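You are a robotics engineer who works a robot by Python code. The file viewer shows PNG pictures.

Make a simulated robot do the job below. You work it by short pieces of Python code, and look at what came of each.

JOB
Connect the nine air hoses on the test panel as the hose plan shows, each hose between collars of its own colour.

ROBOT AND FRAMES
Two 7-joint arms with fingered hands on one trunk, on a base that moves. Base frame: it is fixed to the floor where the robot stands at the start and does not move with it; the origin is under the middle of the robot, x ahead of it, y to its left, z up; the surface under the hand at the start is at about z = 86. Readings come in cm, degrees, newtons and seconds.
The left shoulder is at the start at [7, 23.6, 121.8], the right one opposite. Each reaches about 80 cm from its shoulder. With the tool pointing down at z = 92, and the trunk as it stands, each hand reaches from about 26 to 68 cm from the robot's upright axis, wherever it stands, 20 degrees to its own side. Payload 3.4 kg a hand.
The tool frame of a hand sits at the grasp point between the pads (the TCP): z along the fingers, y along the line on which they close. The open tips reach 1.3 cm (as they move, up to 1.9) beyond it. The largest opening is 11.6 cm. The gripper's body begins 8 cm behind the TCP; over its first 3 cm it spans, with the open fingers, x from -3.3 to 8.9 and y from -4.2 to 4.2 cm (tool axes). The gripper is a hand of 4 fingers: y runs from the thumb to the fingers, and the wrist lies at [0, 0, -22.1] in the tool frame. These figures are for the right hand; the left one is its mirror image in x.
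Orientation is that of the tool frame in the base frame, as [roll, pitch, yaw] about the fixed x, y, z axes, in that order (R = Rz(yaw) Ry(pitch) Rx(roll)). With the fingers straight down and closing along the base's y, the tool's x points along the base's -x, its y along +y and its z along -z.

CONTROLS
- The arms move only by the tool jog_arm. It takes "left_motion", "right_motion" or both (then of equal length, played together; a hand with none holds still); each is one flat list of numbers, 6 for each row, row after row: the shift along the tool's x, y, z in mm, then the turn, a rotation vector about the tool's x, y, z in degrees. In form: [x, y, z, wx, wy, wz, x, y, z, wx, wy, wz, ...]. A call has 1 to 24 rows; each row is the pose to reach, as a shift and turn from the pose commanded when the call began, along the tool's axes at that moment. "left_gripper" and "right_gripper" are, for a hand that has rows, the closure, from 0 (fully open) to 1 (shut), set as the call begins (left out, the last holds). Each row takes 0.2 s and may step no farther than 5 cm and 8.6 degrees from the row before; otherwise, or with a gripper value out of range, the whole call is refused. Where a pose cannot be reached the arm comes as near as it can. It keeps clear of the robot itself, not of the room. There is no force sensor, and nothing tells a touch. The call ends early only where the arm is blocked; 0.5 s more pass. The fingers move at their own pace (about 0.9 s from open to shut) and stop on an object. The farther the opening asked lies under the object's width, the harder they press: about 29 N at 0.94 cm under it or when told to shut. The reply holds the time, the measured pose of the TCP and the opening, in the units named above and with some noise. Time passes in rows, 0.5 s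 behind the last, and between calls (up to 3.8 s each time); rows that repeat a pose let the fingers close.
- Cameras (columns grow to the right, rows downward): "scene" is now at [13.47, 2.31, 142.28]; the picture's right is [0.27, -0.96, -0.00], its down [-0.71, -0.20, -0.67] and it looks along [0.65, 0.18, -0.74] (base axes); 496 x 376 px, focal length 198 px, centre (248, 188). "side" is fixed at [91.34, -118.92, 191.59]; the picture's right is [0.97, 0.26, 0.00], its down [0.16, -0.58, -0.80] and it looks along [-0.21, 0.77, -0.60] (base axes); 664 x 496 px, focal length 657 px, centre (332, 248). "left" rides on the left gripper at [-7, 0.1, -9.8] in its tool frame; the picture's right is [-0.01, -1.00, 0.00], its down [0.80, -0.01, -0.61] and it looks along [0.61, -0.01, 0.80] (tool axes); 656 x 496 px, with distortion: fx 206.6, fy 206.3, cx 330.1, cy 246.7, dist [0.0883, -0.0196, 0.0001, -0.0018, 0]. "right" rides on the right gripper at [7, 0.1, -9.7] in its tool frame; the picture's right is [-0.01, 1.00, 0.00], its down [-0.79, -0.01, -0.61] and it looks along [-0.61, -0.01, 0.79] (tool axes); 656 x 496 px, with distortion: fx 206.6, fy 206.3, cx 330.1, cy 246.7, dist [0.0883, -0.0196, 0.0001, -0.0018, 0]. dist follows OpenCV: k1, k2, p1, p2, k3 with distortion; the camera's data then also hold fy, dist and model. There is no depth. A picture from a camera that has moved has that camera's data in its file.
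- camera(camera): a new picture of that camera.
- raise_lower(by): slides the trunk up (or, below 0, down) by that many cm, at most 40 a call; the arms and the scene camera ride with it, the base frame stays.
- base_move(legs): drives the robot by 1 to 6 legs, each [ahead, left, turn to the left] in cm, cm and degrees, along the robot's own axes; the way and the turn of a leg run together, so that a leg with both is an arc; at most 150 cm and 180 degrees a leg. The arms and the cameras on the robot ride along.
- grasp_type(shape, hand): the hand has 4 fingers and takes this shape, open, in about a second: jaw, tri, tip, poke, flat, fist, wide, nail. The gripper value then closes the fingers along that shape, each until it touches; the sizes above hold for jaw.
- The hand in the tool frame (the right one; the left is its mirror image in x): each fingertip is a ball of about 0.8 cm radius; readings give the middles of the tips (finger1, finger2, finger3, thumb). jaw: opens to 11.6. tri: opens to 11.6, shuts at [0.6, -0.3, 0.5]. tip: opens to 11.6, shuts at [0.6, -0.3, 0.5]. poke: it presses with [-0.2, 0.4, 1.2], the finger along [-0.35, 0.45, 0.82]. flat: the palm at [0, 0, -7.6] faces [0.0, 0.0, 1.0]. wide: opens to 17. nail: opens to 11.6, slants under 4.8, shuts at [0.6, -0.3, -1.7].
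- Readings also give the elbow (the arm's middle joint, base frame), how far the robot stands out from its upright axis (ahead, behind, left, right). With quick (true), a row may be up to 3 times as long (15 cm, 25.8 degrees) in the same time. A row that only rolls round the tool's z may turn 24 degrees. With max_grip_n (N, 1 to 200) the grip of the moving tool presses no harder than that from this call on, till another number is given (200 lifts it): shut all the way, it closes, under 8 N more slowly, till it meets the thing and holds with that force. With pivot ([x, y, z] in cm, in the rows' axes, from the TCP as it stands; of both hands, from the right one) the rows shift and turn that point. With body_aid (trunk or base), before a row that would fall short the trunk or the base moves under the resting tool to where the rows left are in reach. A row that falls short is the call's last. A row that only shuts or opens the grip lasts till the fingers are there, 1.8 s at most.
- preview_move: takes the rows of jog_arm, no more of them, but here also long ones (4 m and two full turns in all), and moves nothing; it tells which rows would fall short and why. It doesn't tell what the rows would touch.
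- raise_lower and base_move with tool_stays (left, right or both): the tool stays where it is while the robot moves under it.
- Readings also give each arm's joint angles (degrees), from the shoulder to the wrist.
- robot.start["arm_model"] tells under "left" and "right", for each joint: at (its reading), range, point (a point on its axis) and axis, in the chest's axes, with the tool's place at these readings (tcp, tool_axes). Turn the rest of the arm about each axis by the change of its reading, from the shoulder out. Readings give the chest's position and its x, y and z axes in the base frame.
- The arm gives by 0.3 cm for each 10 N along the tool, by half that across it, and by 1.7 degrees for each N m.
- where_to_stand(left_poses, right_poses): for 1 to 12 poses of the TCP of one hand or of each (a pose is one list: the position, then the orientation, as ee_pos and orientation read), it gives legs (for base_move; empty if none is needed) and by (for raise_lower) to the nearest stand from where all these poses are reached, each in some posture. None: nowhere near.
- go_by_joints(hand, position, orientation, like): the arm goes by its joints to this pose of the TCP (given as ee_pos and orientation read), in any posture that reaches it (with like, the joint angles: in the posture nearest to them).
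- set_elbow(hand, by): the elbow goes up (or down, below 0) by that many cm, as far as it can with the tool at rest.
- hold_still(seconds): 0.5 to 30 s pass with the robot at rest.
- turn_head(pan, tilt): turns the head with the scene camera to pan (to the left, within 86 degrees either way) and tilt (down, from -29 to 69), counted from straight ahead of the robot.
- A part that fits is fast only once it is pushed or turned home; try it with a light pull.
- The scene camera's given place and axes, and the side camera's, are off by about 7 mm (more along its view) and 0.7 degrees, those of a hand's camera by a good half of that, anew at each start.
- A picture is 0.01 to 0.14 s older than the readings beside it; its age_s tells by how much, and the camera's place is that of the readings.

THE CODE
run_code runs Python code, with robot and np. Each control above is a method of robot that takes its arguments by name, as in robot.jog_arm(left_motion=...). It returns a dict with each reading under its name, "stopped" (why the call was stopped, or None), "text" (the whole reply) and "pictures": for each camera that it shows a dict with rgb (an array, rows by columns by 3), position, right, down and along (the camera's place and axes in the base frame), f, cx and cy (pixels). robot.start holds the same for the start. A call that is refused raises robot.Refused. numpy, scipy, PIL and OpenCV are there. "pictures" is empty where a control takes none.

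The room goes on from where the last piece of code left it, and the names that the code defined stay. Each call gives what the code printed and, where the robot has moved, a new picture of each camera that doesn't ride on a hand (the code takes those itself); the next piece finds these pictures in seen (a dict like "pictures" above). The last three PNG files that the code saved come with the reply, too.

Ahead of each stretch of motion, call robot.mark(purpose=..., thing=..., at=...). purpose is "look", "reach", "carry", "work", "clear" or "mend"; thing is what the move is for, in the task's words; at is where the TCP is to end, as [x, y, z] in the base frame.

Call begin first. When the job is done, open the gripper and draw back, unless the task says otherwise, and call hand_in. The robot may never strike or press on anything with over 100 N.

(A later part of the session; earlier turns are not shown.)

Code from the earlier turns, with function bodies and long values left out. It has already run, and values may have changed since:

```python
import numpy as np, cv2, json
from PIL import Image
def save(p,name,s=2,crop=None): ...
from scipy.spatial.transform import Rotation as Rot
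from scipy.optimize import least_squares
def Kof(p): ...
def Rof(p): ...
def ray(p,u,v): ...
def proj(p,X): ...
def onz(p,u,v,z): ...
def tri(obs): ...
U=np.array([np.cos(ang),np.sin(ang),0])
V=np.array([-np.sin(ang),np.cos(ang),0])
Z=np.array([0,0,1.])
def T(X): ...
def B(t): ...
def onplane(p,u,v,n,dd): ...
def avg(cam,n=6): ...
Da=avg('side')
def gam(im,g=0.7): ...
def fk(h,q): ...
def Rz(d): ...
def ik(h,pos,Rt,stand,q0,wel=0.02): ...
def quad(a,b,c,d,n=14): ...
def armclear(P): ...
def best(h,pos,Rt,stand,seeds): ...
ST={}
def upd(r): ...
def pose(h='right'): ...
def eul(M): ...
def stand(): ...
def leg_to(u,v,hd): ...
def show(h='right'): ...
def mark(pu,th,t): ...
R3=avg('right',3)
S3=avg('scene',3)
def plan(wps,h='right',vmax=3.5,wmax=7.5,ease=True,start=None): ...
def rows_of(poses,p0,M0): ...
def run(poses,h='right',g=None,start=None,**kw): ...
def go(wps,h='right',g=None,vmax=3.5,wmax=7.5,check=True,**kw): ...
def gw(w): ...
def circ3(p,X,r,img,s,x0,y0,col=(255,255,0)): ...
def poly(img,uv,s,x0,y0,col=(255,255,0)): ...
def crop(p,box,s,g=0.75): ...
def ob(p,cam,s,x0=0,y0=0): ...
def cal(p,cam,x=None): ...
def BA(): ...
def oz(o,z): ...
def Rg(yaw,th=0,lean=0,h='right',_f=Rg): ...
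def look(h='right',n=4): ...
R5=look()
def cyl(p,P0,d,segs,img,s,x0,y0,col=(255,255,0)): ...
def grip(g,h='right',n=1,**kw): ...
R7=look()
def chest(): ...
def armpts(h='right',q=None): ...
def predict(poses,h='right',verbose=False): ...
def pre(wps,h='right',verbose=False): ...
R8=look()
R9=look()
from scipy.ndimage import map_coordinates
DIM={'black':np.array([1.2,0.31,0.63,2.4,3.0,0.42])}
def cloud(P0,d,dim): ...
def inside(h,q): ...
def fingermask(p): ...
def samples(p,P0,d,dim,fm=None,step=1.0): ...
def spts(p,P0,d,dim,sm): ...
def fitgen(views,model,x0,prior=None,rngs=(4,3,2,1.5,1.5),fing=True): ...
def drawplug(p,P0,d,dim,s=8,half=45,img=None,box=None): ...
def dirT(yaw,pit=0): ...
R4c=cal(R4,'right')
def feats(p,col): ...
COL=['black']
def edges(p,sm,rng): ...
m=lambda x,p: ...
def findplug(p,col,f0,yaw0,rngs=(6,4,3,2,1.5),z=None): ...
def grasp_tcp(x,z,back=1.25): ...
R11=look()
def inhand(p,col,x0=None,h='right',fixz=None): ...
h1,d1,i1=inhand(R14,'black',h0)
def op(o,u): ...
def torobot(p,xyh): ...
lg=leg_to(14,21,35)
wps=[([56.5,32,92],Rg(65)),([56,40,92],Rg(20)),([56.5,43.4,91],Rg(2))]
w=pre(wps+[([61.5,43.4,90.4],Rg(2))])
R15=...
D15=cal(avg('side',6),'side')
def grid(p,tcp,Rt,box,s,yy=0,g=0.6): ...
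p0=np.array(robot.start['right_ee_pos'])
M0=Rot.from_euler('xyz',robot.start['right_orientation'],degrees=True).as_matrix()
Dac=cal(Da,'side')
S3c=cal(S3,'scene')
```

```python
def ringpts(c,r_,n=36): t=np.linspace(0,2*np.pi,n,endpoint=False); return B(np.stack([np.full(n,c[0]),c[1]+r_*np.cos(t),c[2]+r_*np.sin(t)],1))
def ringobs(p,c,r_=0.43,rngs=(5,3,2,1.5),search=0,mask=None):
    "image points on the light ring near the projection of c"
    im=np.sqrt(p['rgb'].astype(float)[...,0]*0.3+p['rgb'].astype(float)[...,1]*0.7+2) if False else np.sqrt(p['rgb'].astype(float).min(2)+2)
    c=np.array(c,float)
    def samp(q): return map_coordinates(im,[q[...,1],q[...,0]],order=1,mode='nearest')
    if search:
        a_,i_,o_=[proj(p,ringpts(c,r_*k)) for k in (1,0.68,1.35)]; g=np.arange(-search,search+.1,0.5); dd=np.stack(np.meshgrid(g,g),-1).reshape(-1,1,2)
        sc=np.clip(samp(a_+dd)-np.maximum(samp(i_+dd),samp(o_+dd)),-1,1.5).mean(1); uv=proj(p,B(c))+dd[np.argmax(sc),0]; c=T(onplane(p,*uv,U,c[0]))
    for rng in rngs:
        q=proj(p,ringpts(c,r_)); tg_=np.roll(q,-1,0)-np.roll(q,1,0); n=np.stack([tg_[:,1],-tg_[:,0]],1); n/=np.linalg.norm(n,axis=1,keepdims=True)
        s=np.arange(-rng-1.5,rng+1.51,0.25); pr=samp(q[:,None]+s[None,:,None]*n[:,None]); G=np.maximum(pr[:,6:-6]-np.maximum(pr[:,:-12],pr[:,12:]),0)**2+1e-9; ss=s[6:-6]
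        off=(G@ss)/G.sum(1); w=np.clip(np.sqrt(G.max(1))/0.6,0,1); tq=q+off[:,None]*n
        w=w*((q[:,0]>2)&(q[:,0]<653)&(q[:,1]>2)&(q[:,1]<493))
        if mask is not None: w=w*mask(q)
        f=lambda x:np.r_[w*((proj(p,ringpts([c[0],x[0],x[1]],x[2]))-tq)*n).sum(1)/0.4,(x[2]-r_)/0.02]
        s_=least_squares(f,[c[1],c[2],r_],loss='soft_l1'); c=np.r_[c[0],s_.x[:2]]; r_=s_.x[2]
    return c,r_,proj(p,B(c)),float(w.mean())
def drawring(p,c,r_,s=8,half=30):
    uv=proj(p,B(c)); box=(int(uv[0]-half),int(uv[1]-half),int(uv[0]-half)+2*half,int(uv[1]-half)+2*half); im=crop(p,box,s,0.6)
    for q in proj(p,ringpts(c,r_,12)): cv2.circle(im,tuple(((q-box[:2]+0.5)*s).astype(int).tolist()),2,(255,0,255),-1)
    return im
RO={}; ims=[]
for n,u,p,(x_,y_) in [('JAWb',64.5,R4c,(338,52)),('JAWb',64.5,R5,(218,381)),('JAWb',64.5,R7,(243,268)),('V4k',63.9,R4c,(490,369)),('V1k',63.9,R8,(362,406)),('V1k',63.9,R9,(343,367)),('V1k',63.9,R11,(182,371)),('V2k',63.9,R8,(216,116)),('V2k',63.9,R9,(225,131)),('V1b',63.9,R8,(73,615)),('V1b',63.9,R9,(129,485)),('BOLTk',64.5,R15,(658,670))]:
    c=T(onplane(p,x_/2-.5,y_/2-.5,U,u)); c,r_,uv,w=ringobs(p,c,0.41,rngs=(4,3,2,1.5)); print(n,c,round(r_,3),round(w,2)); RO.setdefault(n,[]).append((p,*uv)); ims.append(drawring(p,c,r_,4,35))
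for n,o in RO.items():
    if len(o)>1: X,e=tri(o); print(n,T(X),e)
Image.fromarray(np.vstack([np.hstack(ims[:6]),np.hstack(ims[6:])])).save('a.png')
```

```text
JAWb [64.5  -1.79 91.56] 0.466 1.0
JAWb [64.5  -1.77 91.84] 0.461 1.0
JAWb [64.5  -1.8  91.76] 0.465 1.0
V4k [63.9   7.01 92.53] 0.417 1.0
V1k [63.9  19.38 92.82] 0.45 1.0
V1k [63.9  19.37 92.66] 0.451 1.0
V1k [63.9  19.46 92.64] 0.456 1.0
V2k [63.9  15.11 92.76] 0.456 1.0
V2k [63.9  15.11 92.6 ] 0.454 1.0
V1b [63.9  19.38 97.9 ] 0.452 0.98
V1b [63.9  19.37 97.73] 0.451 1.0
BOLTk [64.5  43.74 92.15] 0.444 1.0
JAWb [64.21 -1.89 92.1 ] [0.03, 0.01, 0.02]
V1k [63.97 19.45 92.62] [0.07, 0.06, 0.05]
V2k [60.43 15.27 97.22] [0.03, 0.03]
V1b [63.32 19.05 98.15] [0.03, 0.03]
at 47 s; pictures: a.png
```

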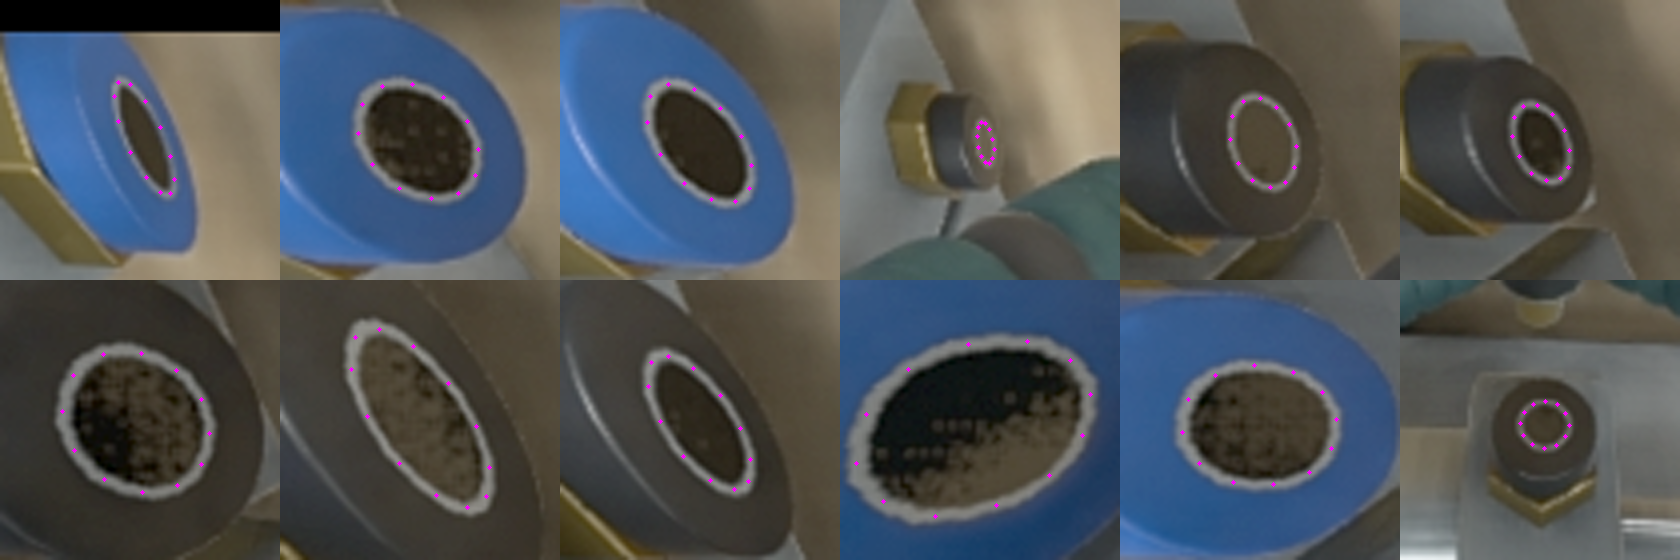

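```python
PORT={'BOLTk':[64.5,43.74,92.15],'HATCHk':[64.5,43.7,101.8],'BOLTb':[64.45,32.2,92.1],'HATCHb':[64.45,32.2,101.8],'air':[64.2,27.5,110.2],'P':[63.9,23.65,97.8],
 'JAWb':[64.3,-1.85,92.0],'HEADb':[64.3,-1.8,101.7],'JAWk':[64.25,-13.35,92.0],'HEADk':[64.25,-13.35,101.7]}
for i in range(4): PORT['V%dk'%(i+1)]=[63.9,19.4-4.2*i,92.7]; PORT['V%db'%(i+1)]=[63.9,19.4-4.2*i,97.8]
PORT={k:np.array(v) for k,v in PORT.items()}
def tipT(hp,hd,col,pM=None):
    p,M=pose() if pM is None else pM; return T(p+M@(hp[:3]+hd*DIM[col][0]))
def tcp_for(tip,M,hp,hd,col): return np.array(tip)-T(M@(hp[:3]+hd*DIM[col][0]))
def overlay(p,hp,hd,col,c,s=8,box=(290,250,370,370),g=0.55):
    im=crop(p,box,s,g); raw=im.copy()
    drawplug(p,p['tcp']+p['Rt']@hp[:3],p['Rt']@hd,DIM[col],s=s,img=im,box=box)
    for q in proj(p,ringpts(c,0.45,12)): cv2.circle(im,tuple(((q-box[:2]+0.5)*s).astype(int).tolist()),2,(0,255,0),-1)
    return np.hstack([raw,im])
MI=Rg(2+0.3,1.5)
mark('work','black hose into BOLT black collar',tcp_for(PORT['BOLTk']+[1.2,0,0],MI,h1,d1,'black'))
r=go([(tcp_for(PORT['BOLTk']+[-1.4,0,0],MI,h1,d1,'black'),MI)],vmax=1.2,check=False); show(); print(tipT(h1,d1,'black'),T(pose()[1]@d1))
R16=look(n=6); c,r_,uv,w=ringobs(R16,PORT['BOLTk'],0.45,search=5); print(c,r_,w)
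Image.fromarray(overlay(R16,h1,d1,'black',c)).save('a.png')
D16=cal(avg('side',6),'side'); Image.fromarray(crop(D16,(320,105,385,170),14,0.6)).save('b.png')
```

```text
t 48.7 right tcp(T) [58.7  43.69 90.72] w 0.33 q [ 60.  14. -95.  62.  67. -66.  -3.] el [ 55.  16. 126.] stand [ 14.3  21.2  34.6 139.8]
[62.92 43.72 92.22] [ 1.    0.   -0.01]
[64.5  43.76 92.2 ] 0.43173131583464464 1.0
at 49 s; pictures: scene, side, a.png, b.png
```

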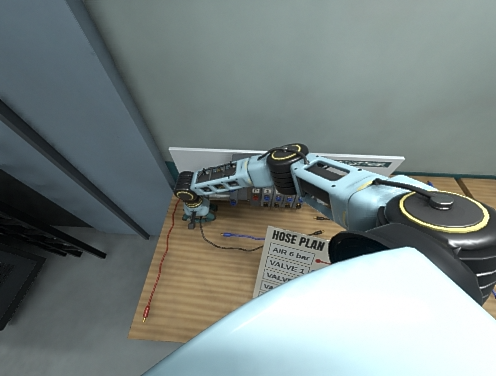

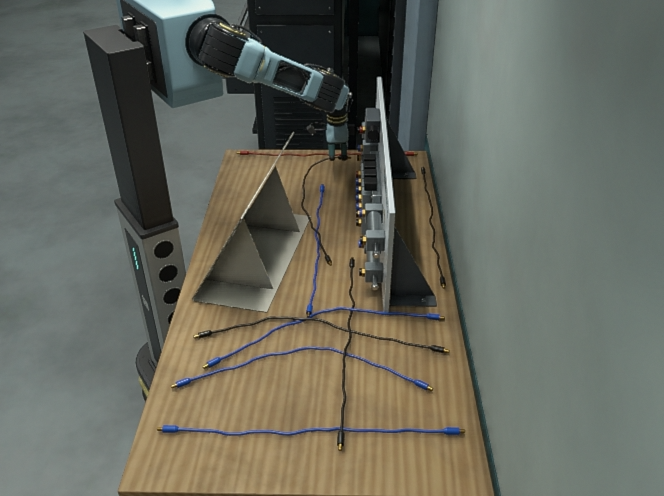

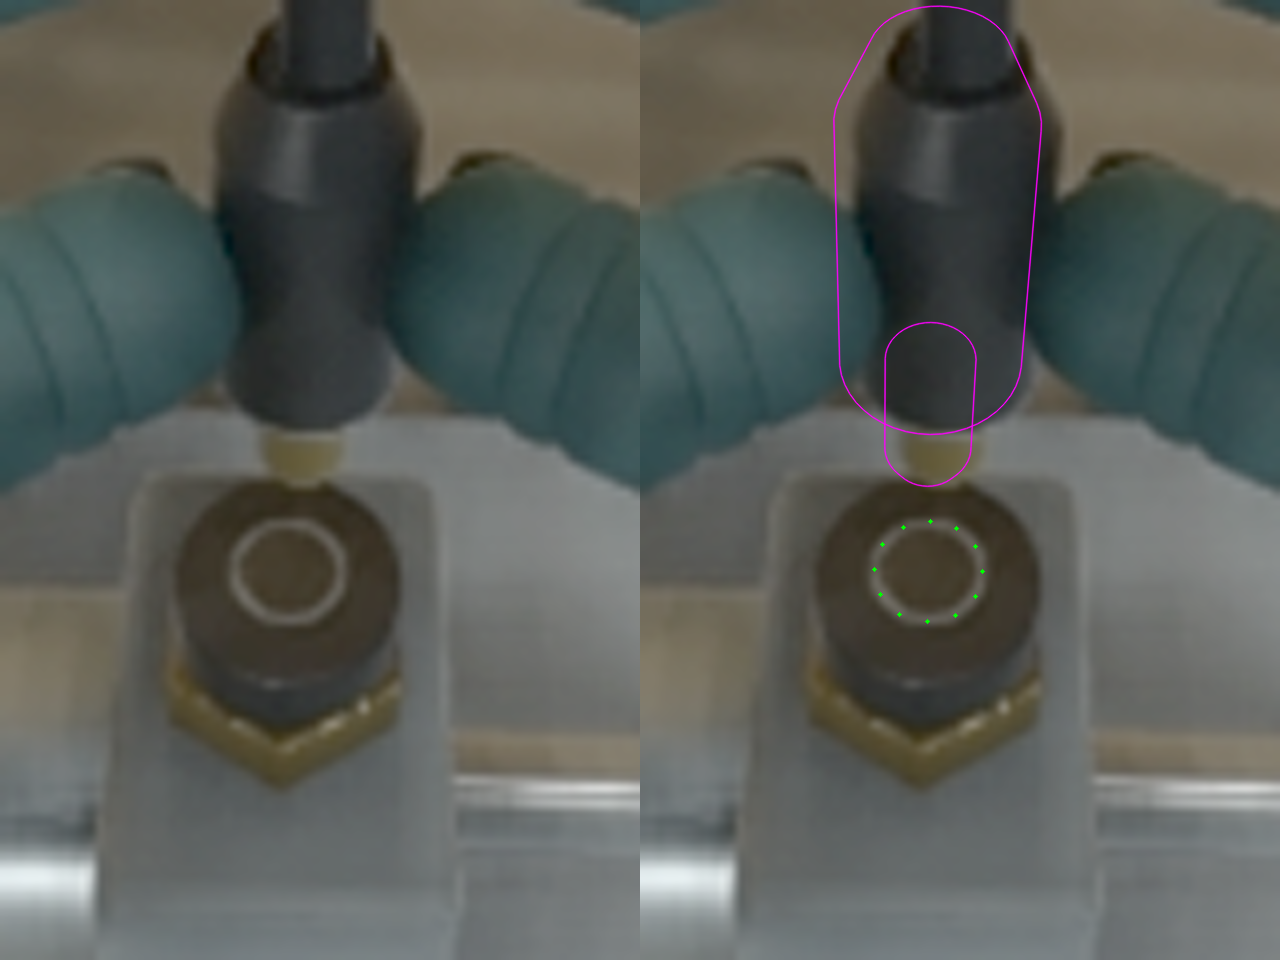

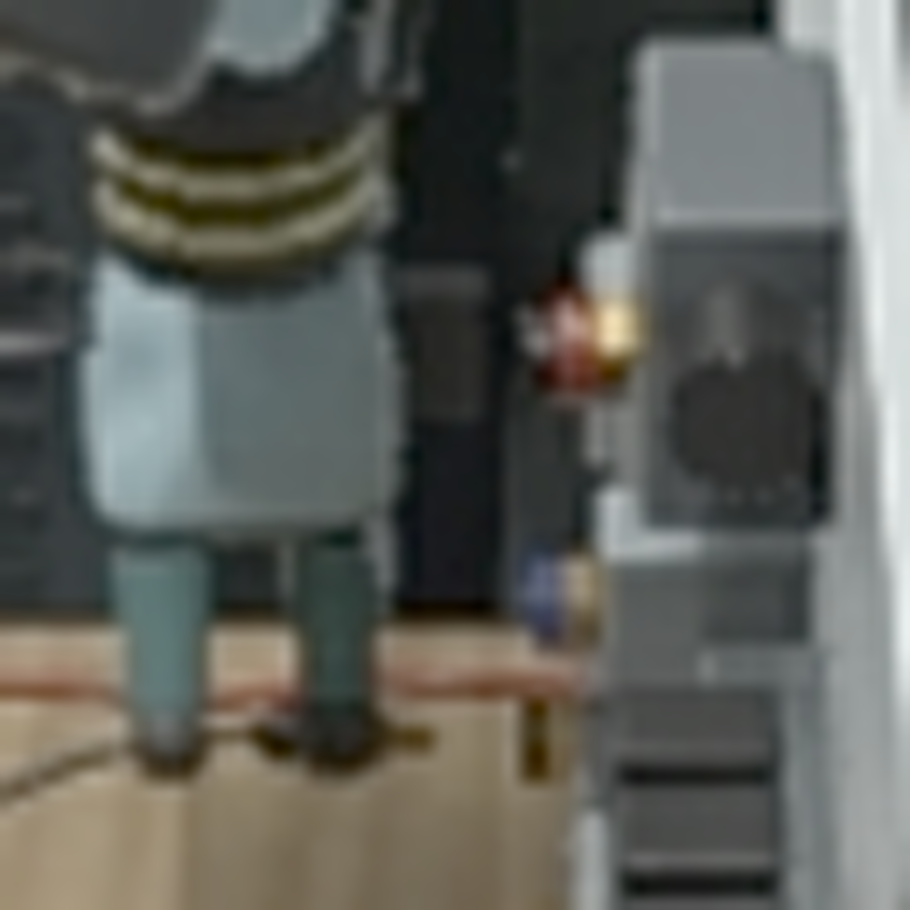

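```python
def refit(p,col,hp,h='right',sig=(.05,.2,.08,3,1.5)):
    COL[0]=col; sg=-1 if h=='right' else 1
    def dt(x): y,t=np.radians(x[3:5]); return np.array([sg*np.cos(y)*np.cos(t),np.sin(y)*np.cos(t),-np.sin(t)])
    m=lambda x,p:(p['tcp']+p['Rt']@x[:3],p['Rt']@dt(x),DIM[col])
    x,sd,e=fitgen([p],m,hp,prior=lambda x:(x-hp)/np.array(sig),rngs=(4,3,2,1.5)); print('inhand',x,'rms',round(e,2)); return x,dt(x)
h2,d2=refit(R16,'black',h1)
PORT['BOLTk'][0]=64.6
c,r_,uv,w=ringobs(R16,PORT['BOLTk'],0.45,search=4); print(c, tipT(h2,d2,'black'))
i0=overlay(R16,h2,d2,'black',c)[:,640:]
MI=Rg(2.5,1.5)
for du in (-0.9,-0.35):
    tg_=tcp_for(c+[du,0,0],MI,h2,d2,'black'); r=go([(tg_,MI)],vmax=0.6,check=False); print('err',T(pose()[0])-tg_,np.degrees(Rot.from_matrix(MI.T@pose()[1]).as_rotvec()),'tip',tipT(h2,d2,'black'))
    if T(pose()[0])[0]-tg_[0]<-0.25: break
R17=look(n=6); h3,d3=refit(R17,'black',h2); c,r_,uv,w=ringobs(R17,c,0.45,search=2); print(c,r_,w,tipT(h3,d3,'black'))
Image.fromarray(np.hstack([i0,overlay(R17,h3,d3,'black',c)])).save('a.png')
D16=cal(avg('side',6),'side'); Image.fromarray(crop(D16,(320,105,385,170),14,0.6)).save('b.png')
```

```text
inhand [-3.11  0.03 -1.35 -2.19 -4.88] rms 0.25
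[64.6  43.76 92.13] [62.98 43.83 92.07]
err [ 0.04 -0.12 -0.06] [-0.01 -0.4  -0.23] tip [63.73 43.66 92.1 ]
err [-0.05  0.    0.11] [0.01 0.1  0.27] tip [64.21 43.74 92.23]
inhand [-3.32  0.06 -1.15 -3.68  4.29] rms 0.72
[64.6  43.79 92.06] 0.4209394613207121 0.9274207111410254 [64.41 43.75 92.23]
at 50 s; pictures: scene, side, a.png, b.png
```

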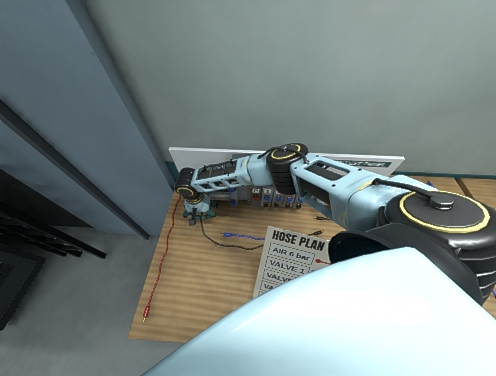

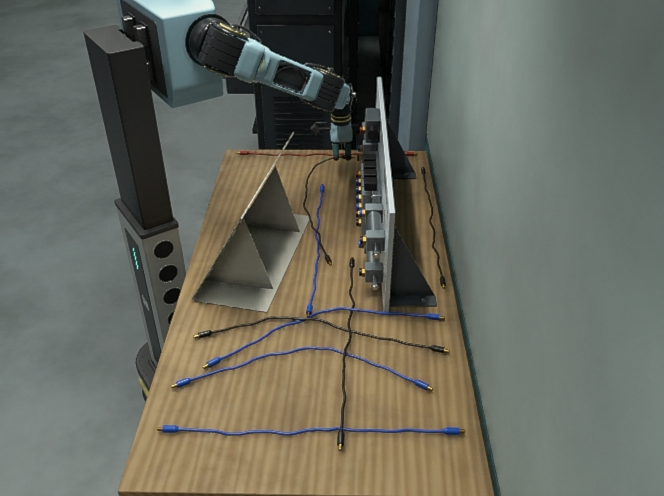

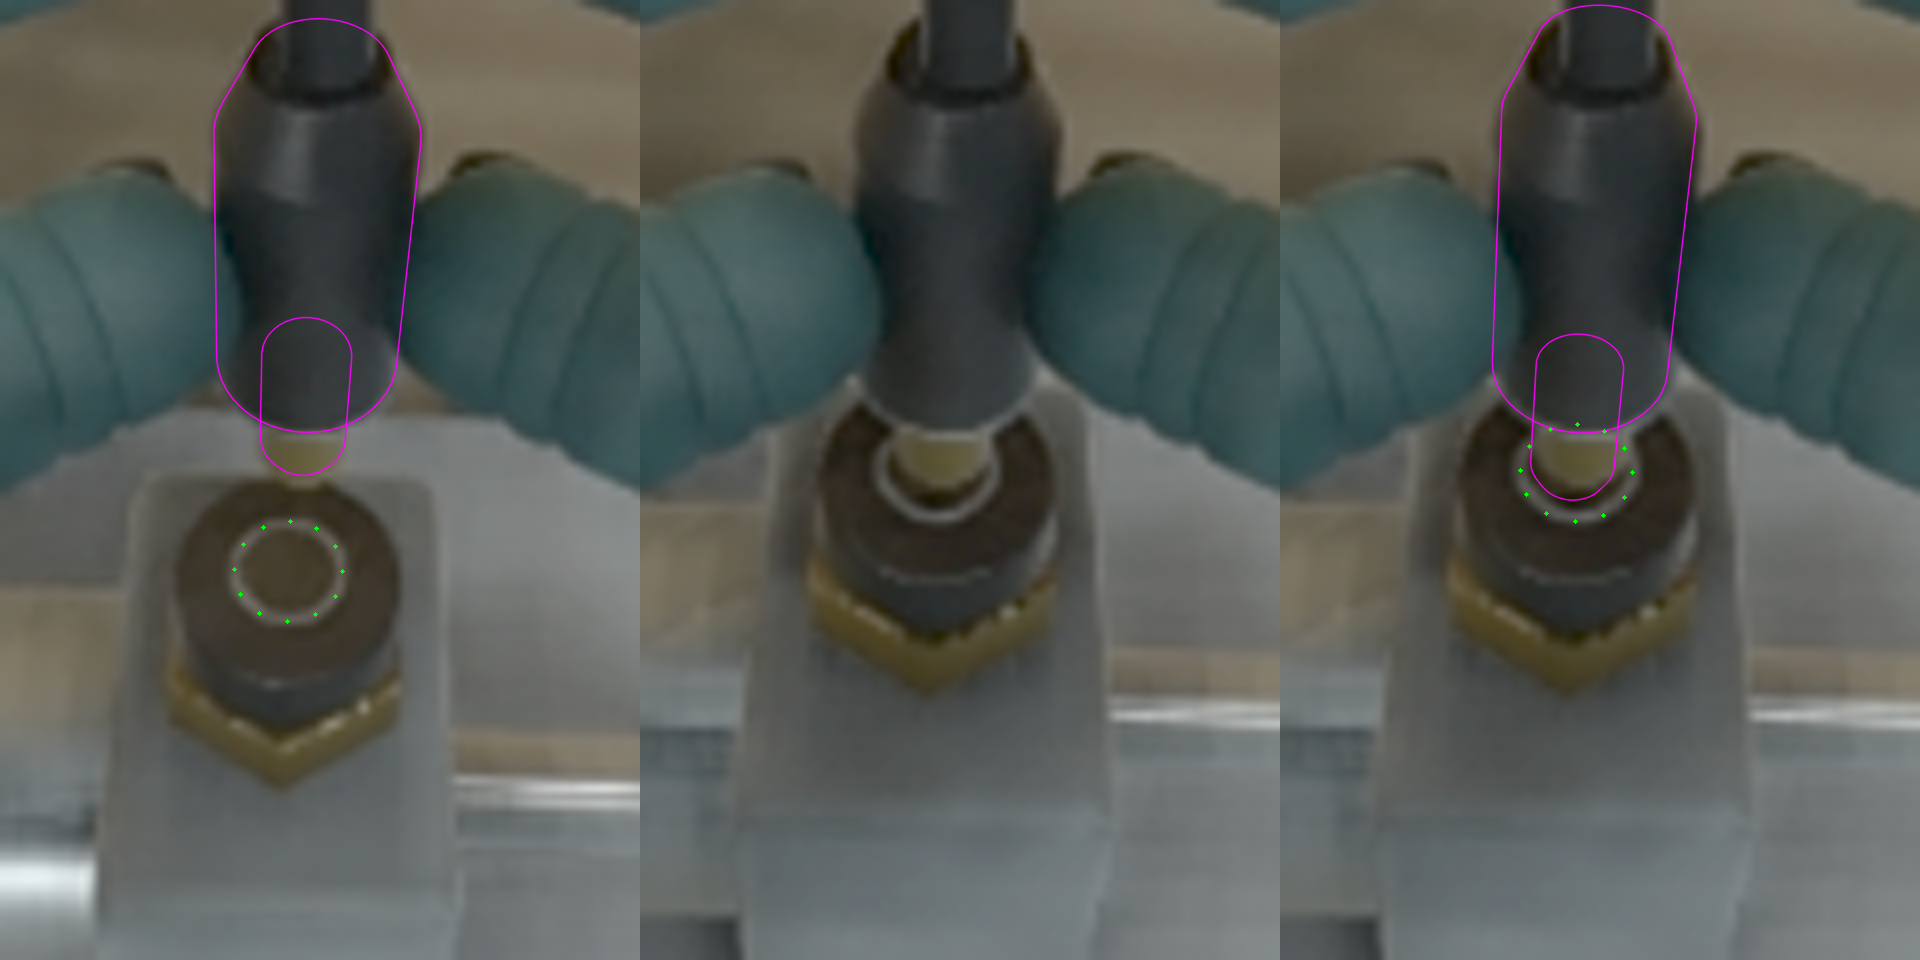

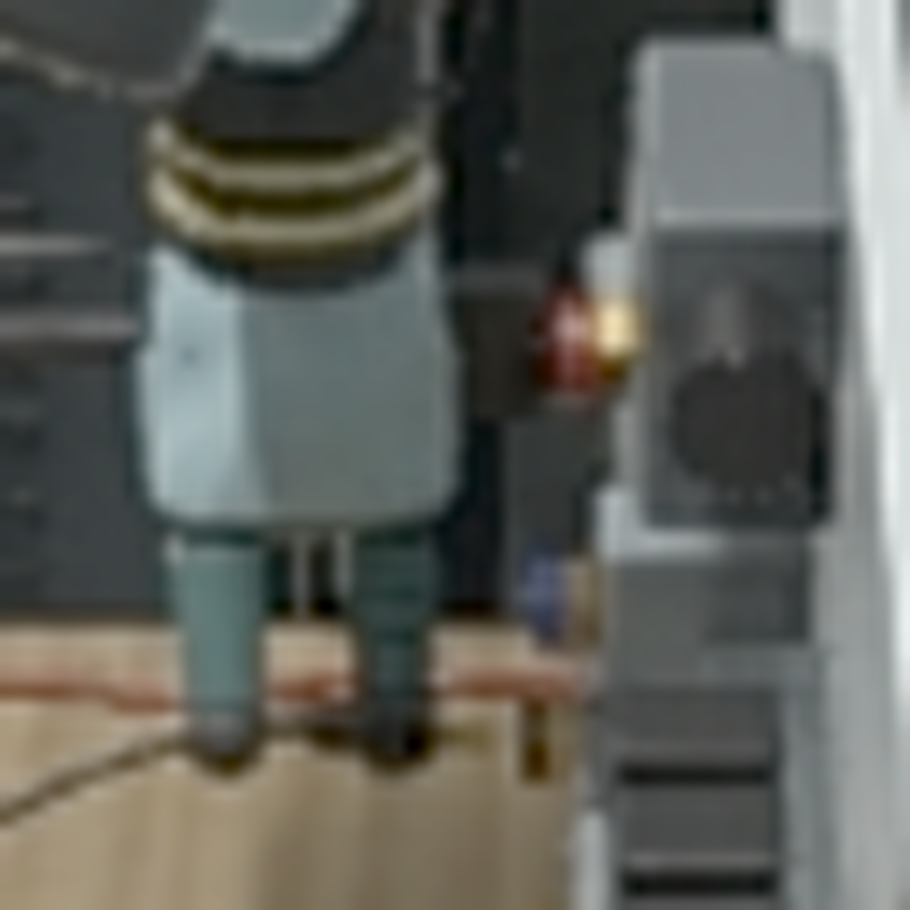

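```python
def step(dT,h='right',v=0.35,g=None,**kw):
    p,M=pose(h); n=max(1,int(np.ceil(np.linalg.norm(dT)/v))); ps=[(p+B(dT)*(i+1)/n,M) for i in range(n)]
    run(ps,h,g,**kw); d=T(pose(h)[0]-p); print('moved',d,'of',np.array(dT),'rot',np.degrees(Rot.from_matrix(M.T@pose(h)[1]).as_rotvec()),'tips',np.array(ST[h+'_fingertips'])[:,1:].ravel()); return d
BX=(290,245,370,355)
step([0.9,0,-0.1]); R18=look()
step([0.85,0,0]); R19=look(); print(T(pose()[0]))
Image.fromarray(np.hstack([crop(p,BX,7,0.55) for p in (R17,R18,R19)])).save('a.png')
D16=cal(avg('side',6),'side'); Image.fromarray(crop(D16,(320,105,385,170),14,0.6)).save('b.png')
```

```text
moved [ 0.85  0.06 -0.21] of [ 0.9  0.  -0.1] rot [ 0.1 -0.1  0. ] tips [ 0.87 -1.6   1.19 -1.72 -1.38 -1.83 -0.84 -1.65]
moved [0.45 0.01 0.19] of [0.85 0.   0.  ] rot [0. 0. 0.] tips [ 0.87 -1.6   1.11 -1.71 -1.38 -1.83 -0.66 -1.67]
[61.22 43.67 90.86]
at 52 s; pictures: scene, side, a.png, b.png
```

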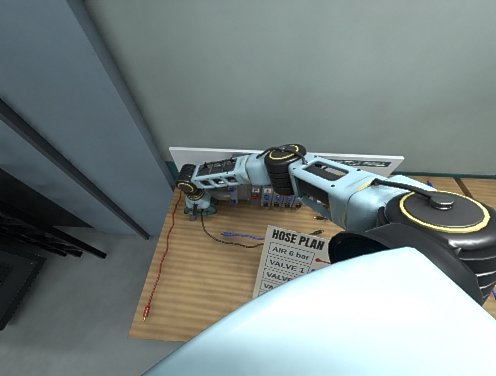

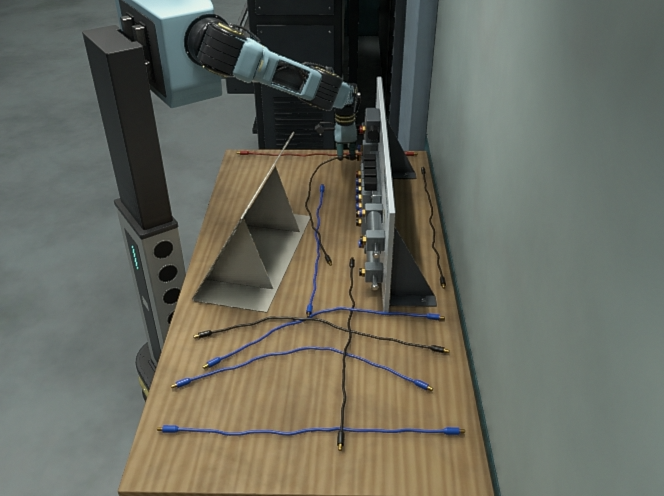

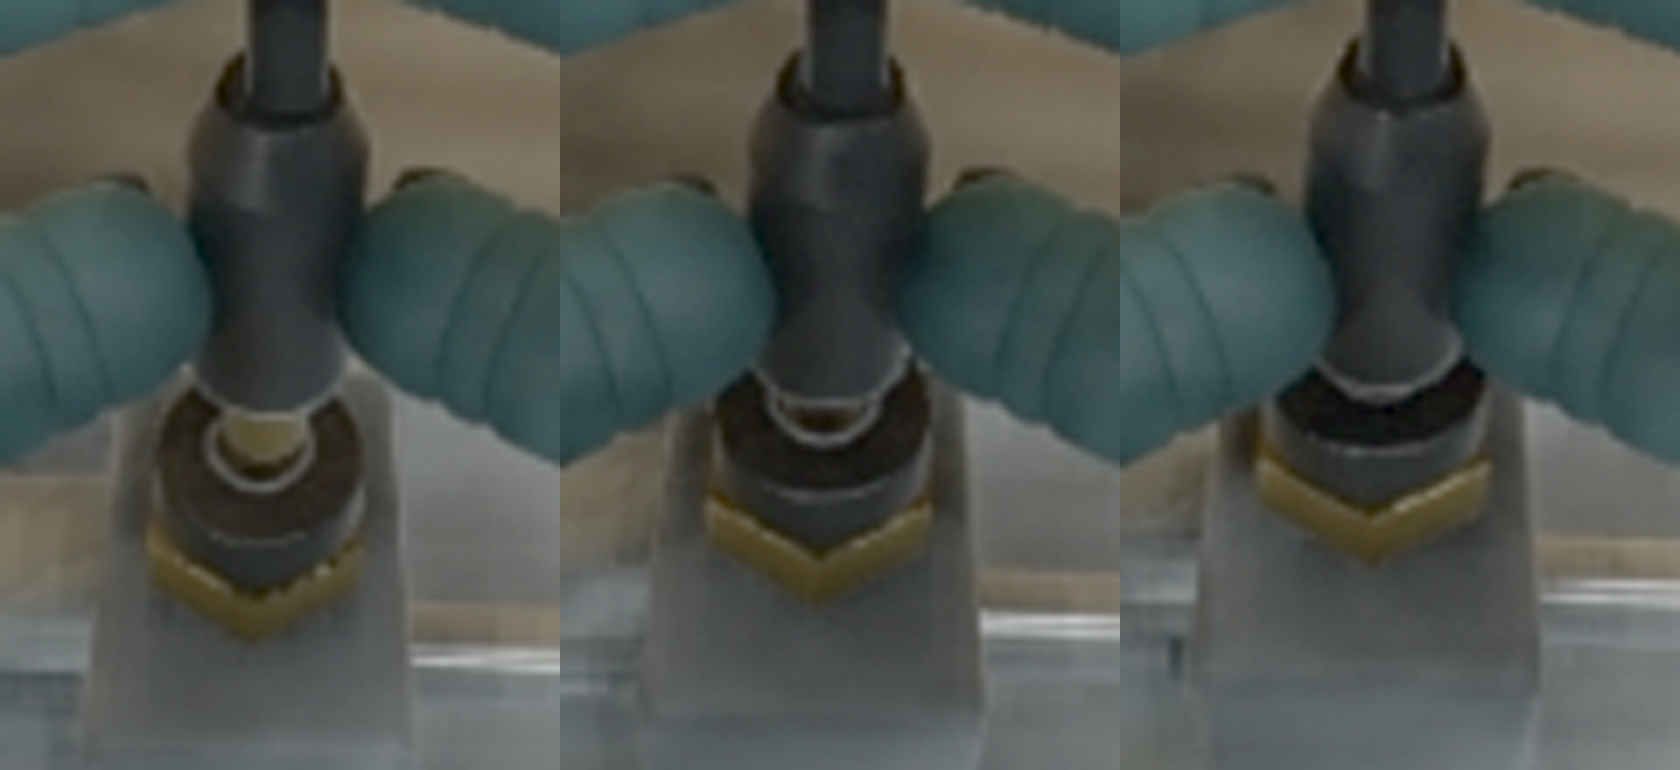

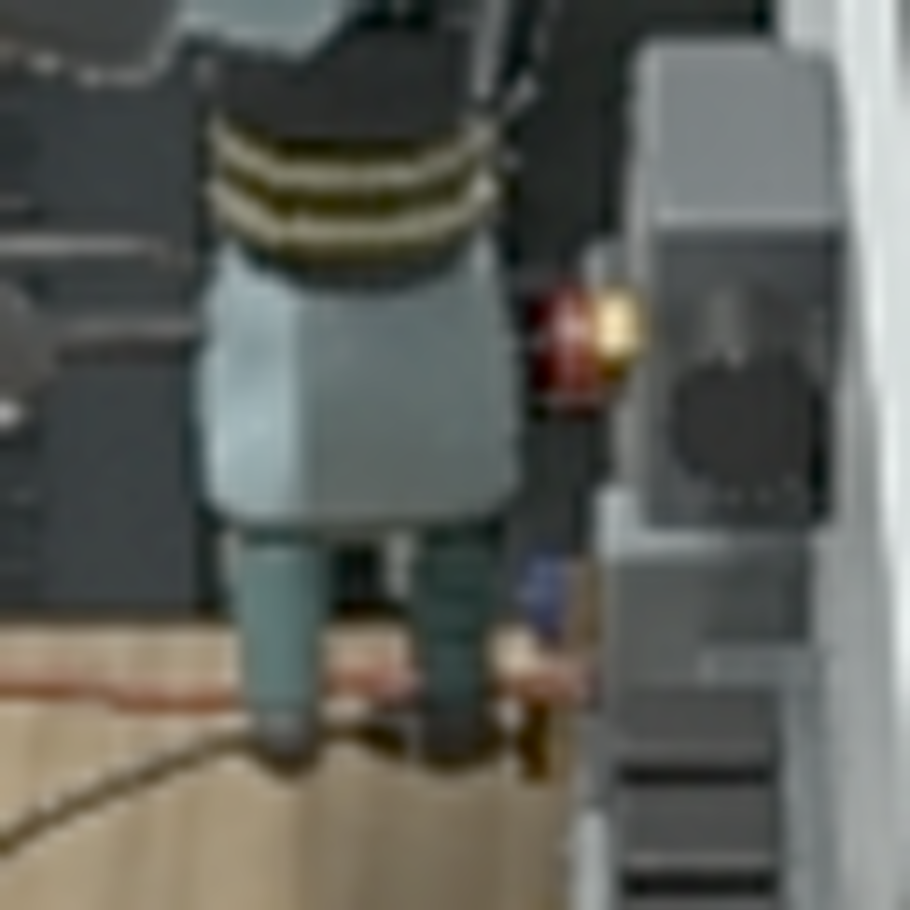

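```python
print(ST['right_fingertips'])
grip(1.0,max_grip_n=14,n=2); print(ST['right_fingertips'],T(pose()[0]))
R20=look()
def stepr(dT,th=0,yw=0,h='right',v=0.3,piv=None,g=None,**kw):
    "shift with a tilt (wrist back) about the plug front"
    p,M=pose(h); n=max(1,int(np.ceil(max(np.linalg.norm(dT)/v,abs(th)/1.5,abs(yw)/1.5)))); pv=p+M@(np.array([-3.1 if h=='right' else 3.1,0,-1.4]) if piv is None else piv); ps=[]
    for i in range(n):
        f=(i+1)/n; Q=Rot.from_rotvec((-V*np.radians(th)+Z*np.radians(yw))*f).as_matrix(); ps.append((pv+Q@(p-pv)+B(dT)*f,Q@M))
    run(ps,h,g,**kw); print('lag',T(ps[-1][0]-pose(h)[0]),'rot',np.degrees(Rot.from_matrix(ps[-1][1].T@pose(h)[1]).as_rotvec()),'tcp',T(pose(h)[0]),ST[h+'_fingertips'])
stepr([0.45,0,0],th=2.5); R21=look()
Image.fromarray(np.hstack([crop(p,BX,7,0.55) for p in (R19,R20,R21)])).save('a.png')
D16=cal(avg('side',6),'side'); Image.fromarray(crop(D16,(320,105,385,170),14,0.6)).save('b.png')
```

```text
[[1.86, 0.87, -1.6], [-1.85, 1.11, -1.71], [-1.81, -1.38, -1.83], [1.85, -0.66, -1.67]]
[[1.86, 0.87, -1.6], [-1.85, 1.11, -1.71], [-1.81, -1.38, -1.83], [1.85, -0.66, -1.67]] [61.34 43.75 90.74]
lag [-0.01  0.03  0.06] rot [ 0.09 -0.   -0.19] tcp [61.87 43.72 90.55] [[1.86, 0.87, -1.6], [-1.85, 1.11, -1.71], [-1.91, -1.23, -1.84], [1.85, -0.66, -1.67]]
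at 54 s; pictures: scene, side, a.png, b.png
```

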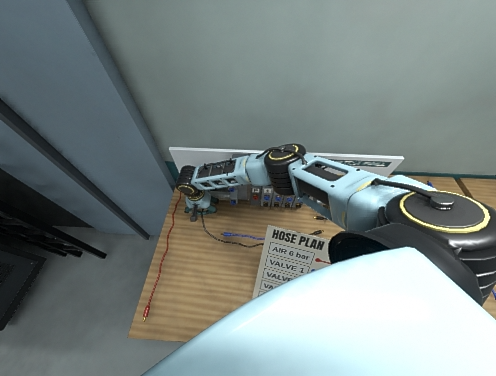

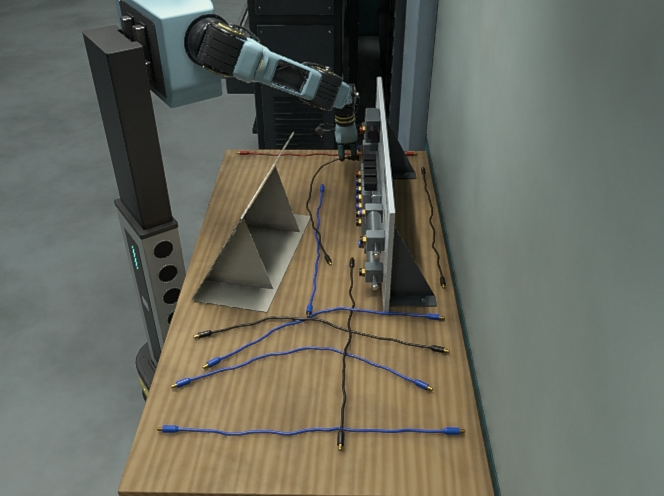

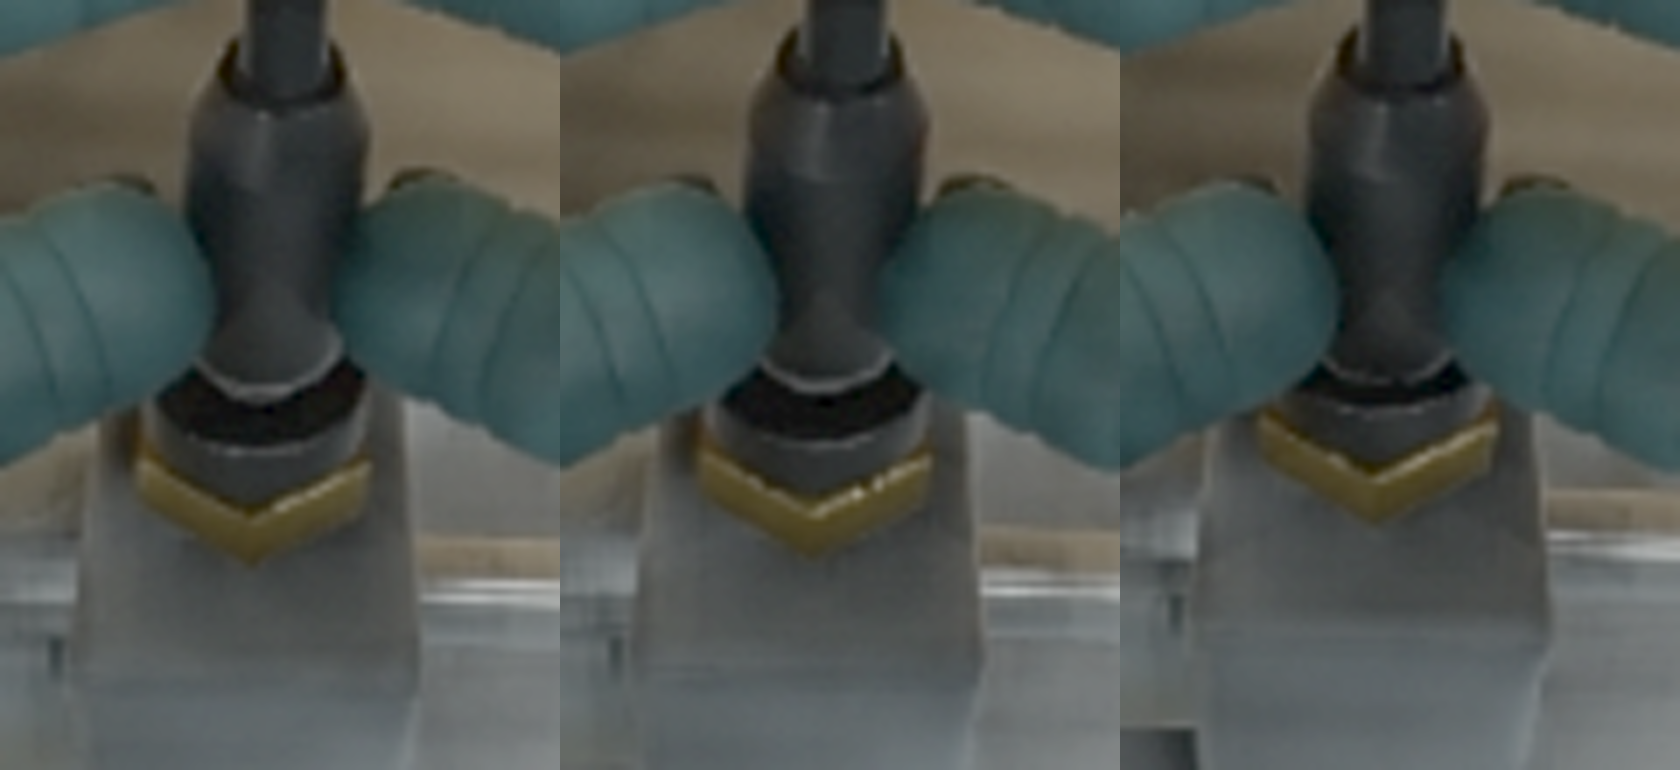

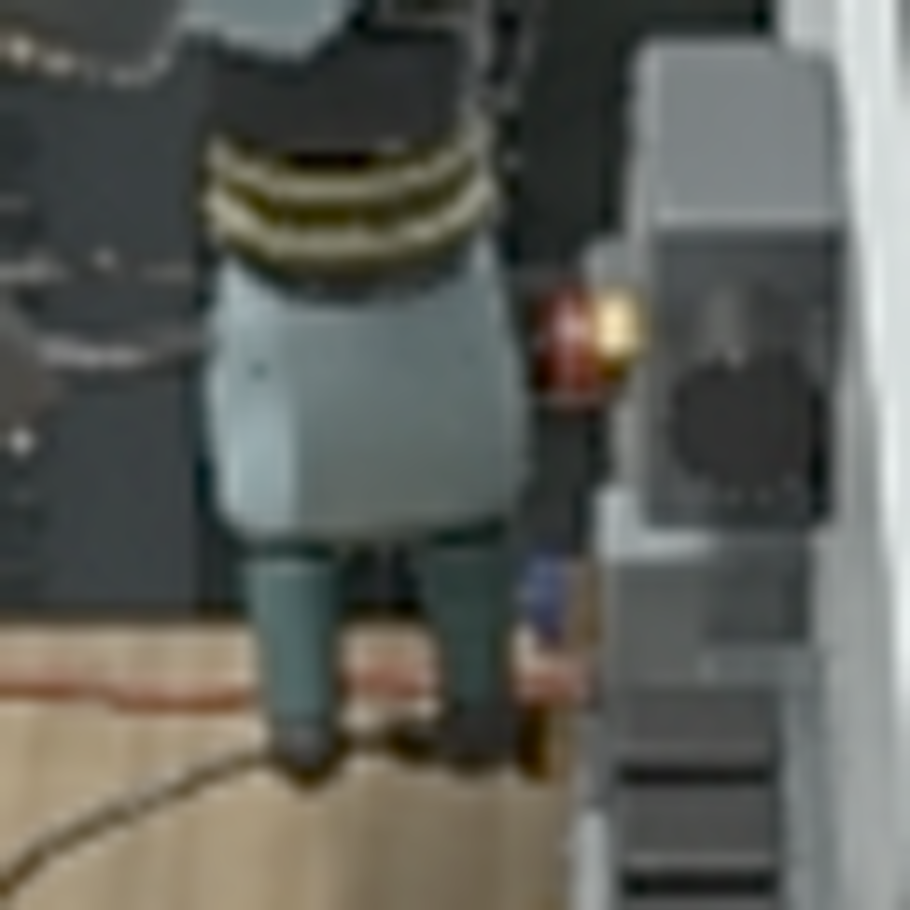

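```python
stepr([-0.55,0,0],max_grip_n=4,g=1.0); R22=look()
Image.fromarray(np.hstack([crop(p,BX,7,0.55) for p in (R21,R22)])).save('a.png')
```

```text
lag [-0.43  0.21 -0.06] rot [0. 0. 0.] tcp [61.74 43.51 90.61] [[1.86, 0.87, -1.6], [-1.85, 1.11, -1.71], [-1.91, -1.23, -1.84], [1.9, -0.8, -1.65]]
at 56 s; pictures: scene, side, a.png
```

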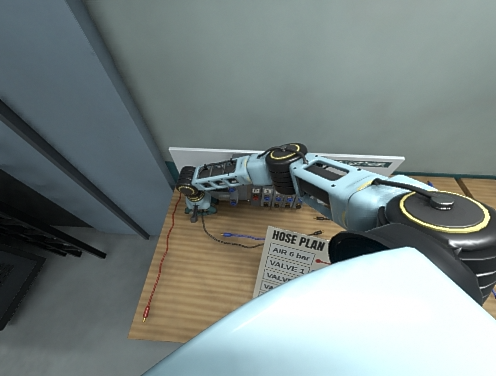

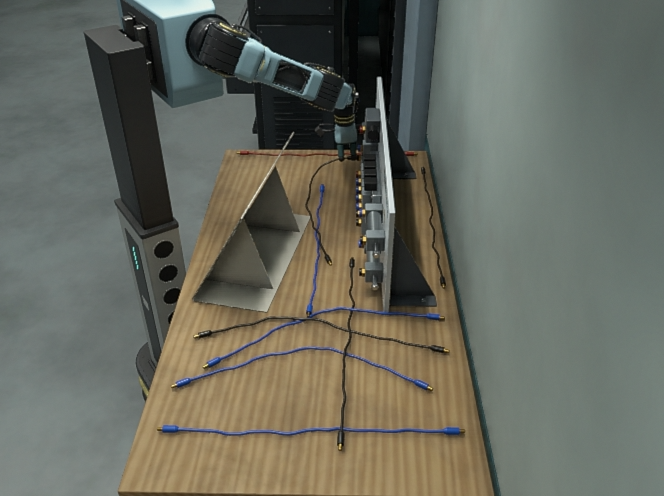

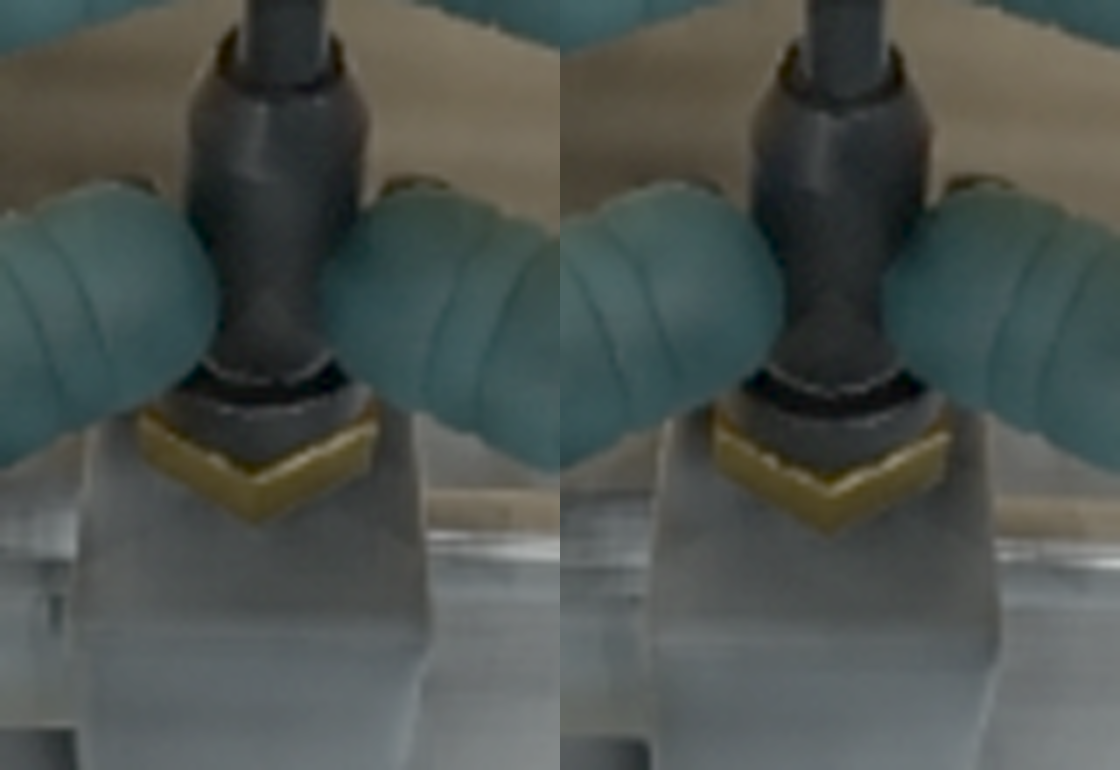

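```python
stepr([-0.3,0,0]); R23=look()
Image.fromarray(np.hstack([crop(p,BX,7,0.55) for p in (R22,R23)])).save('a.png')
D16=cal(avg('side',6),'side'); Image.fromarray(crop(D16,(280,200,380,330),8,0.7)).save('b.png')
```

```text
lag [-0.19  0.03  0.02] rot [0.01 0.   0.1 ] tcp [61.63 43.48 90.59] [[1.86, 0.87, -1.6], [-1.85, 1.11, -1.71], [-1.91, -1.23, -1.84], [1.9, -0.8, -1.65]]
at 57 s; pictures: scene, side, a.png, b.png
```

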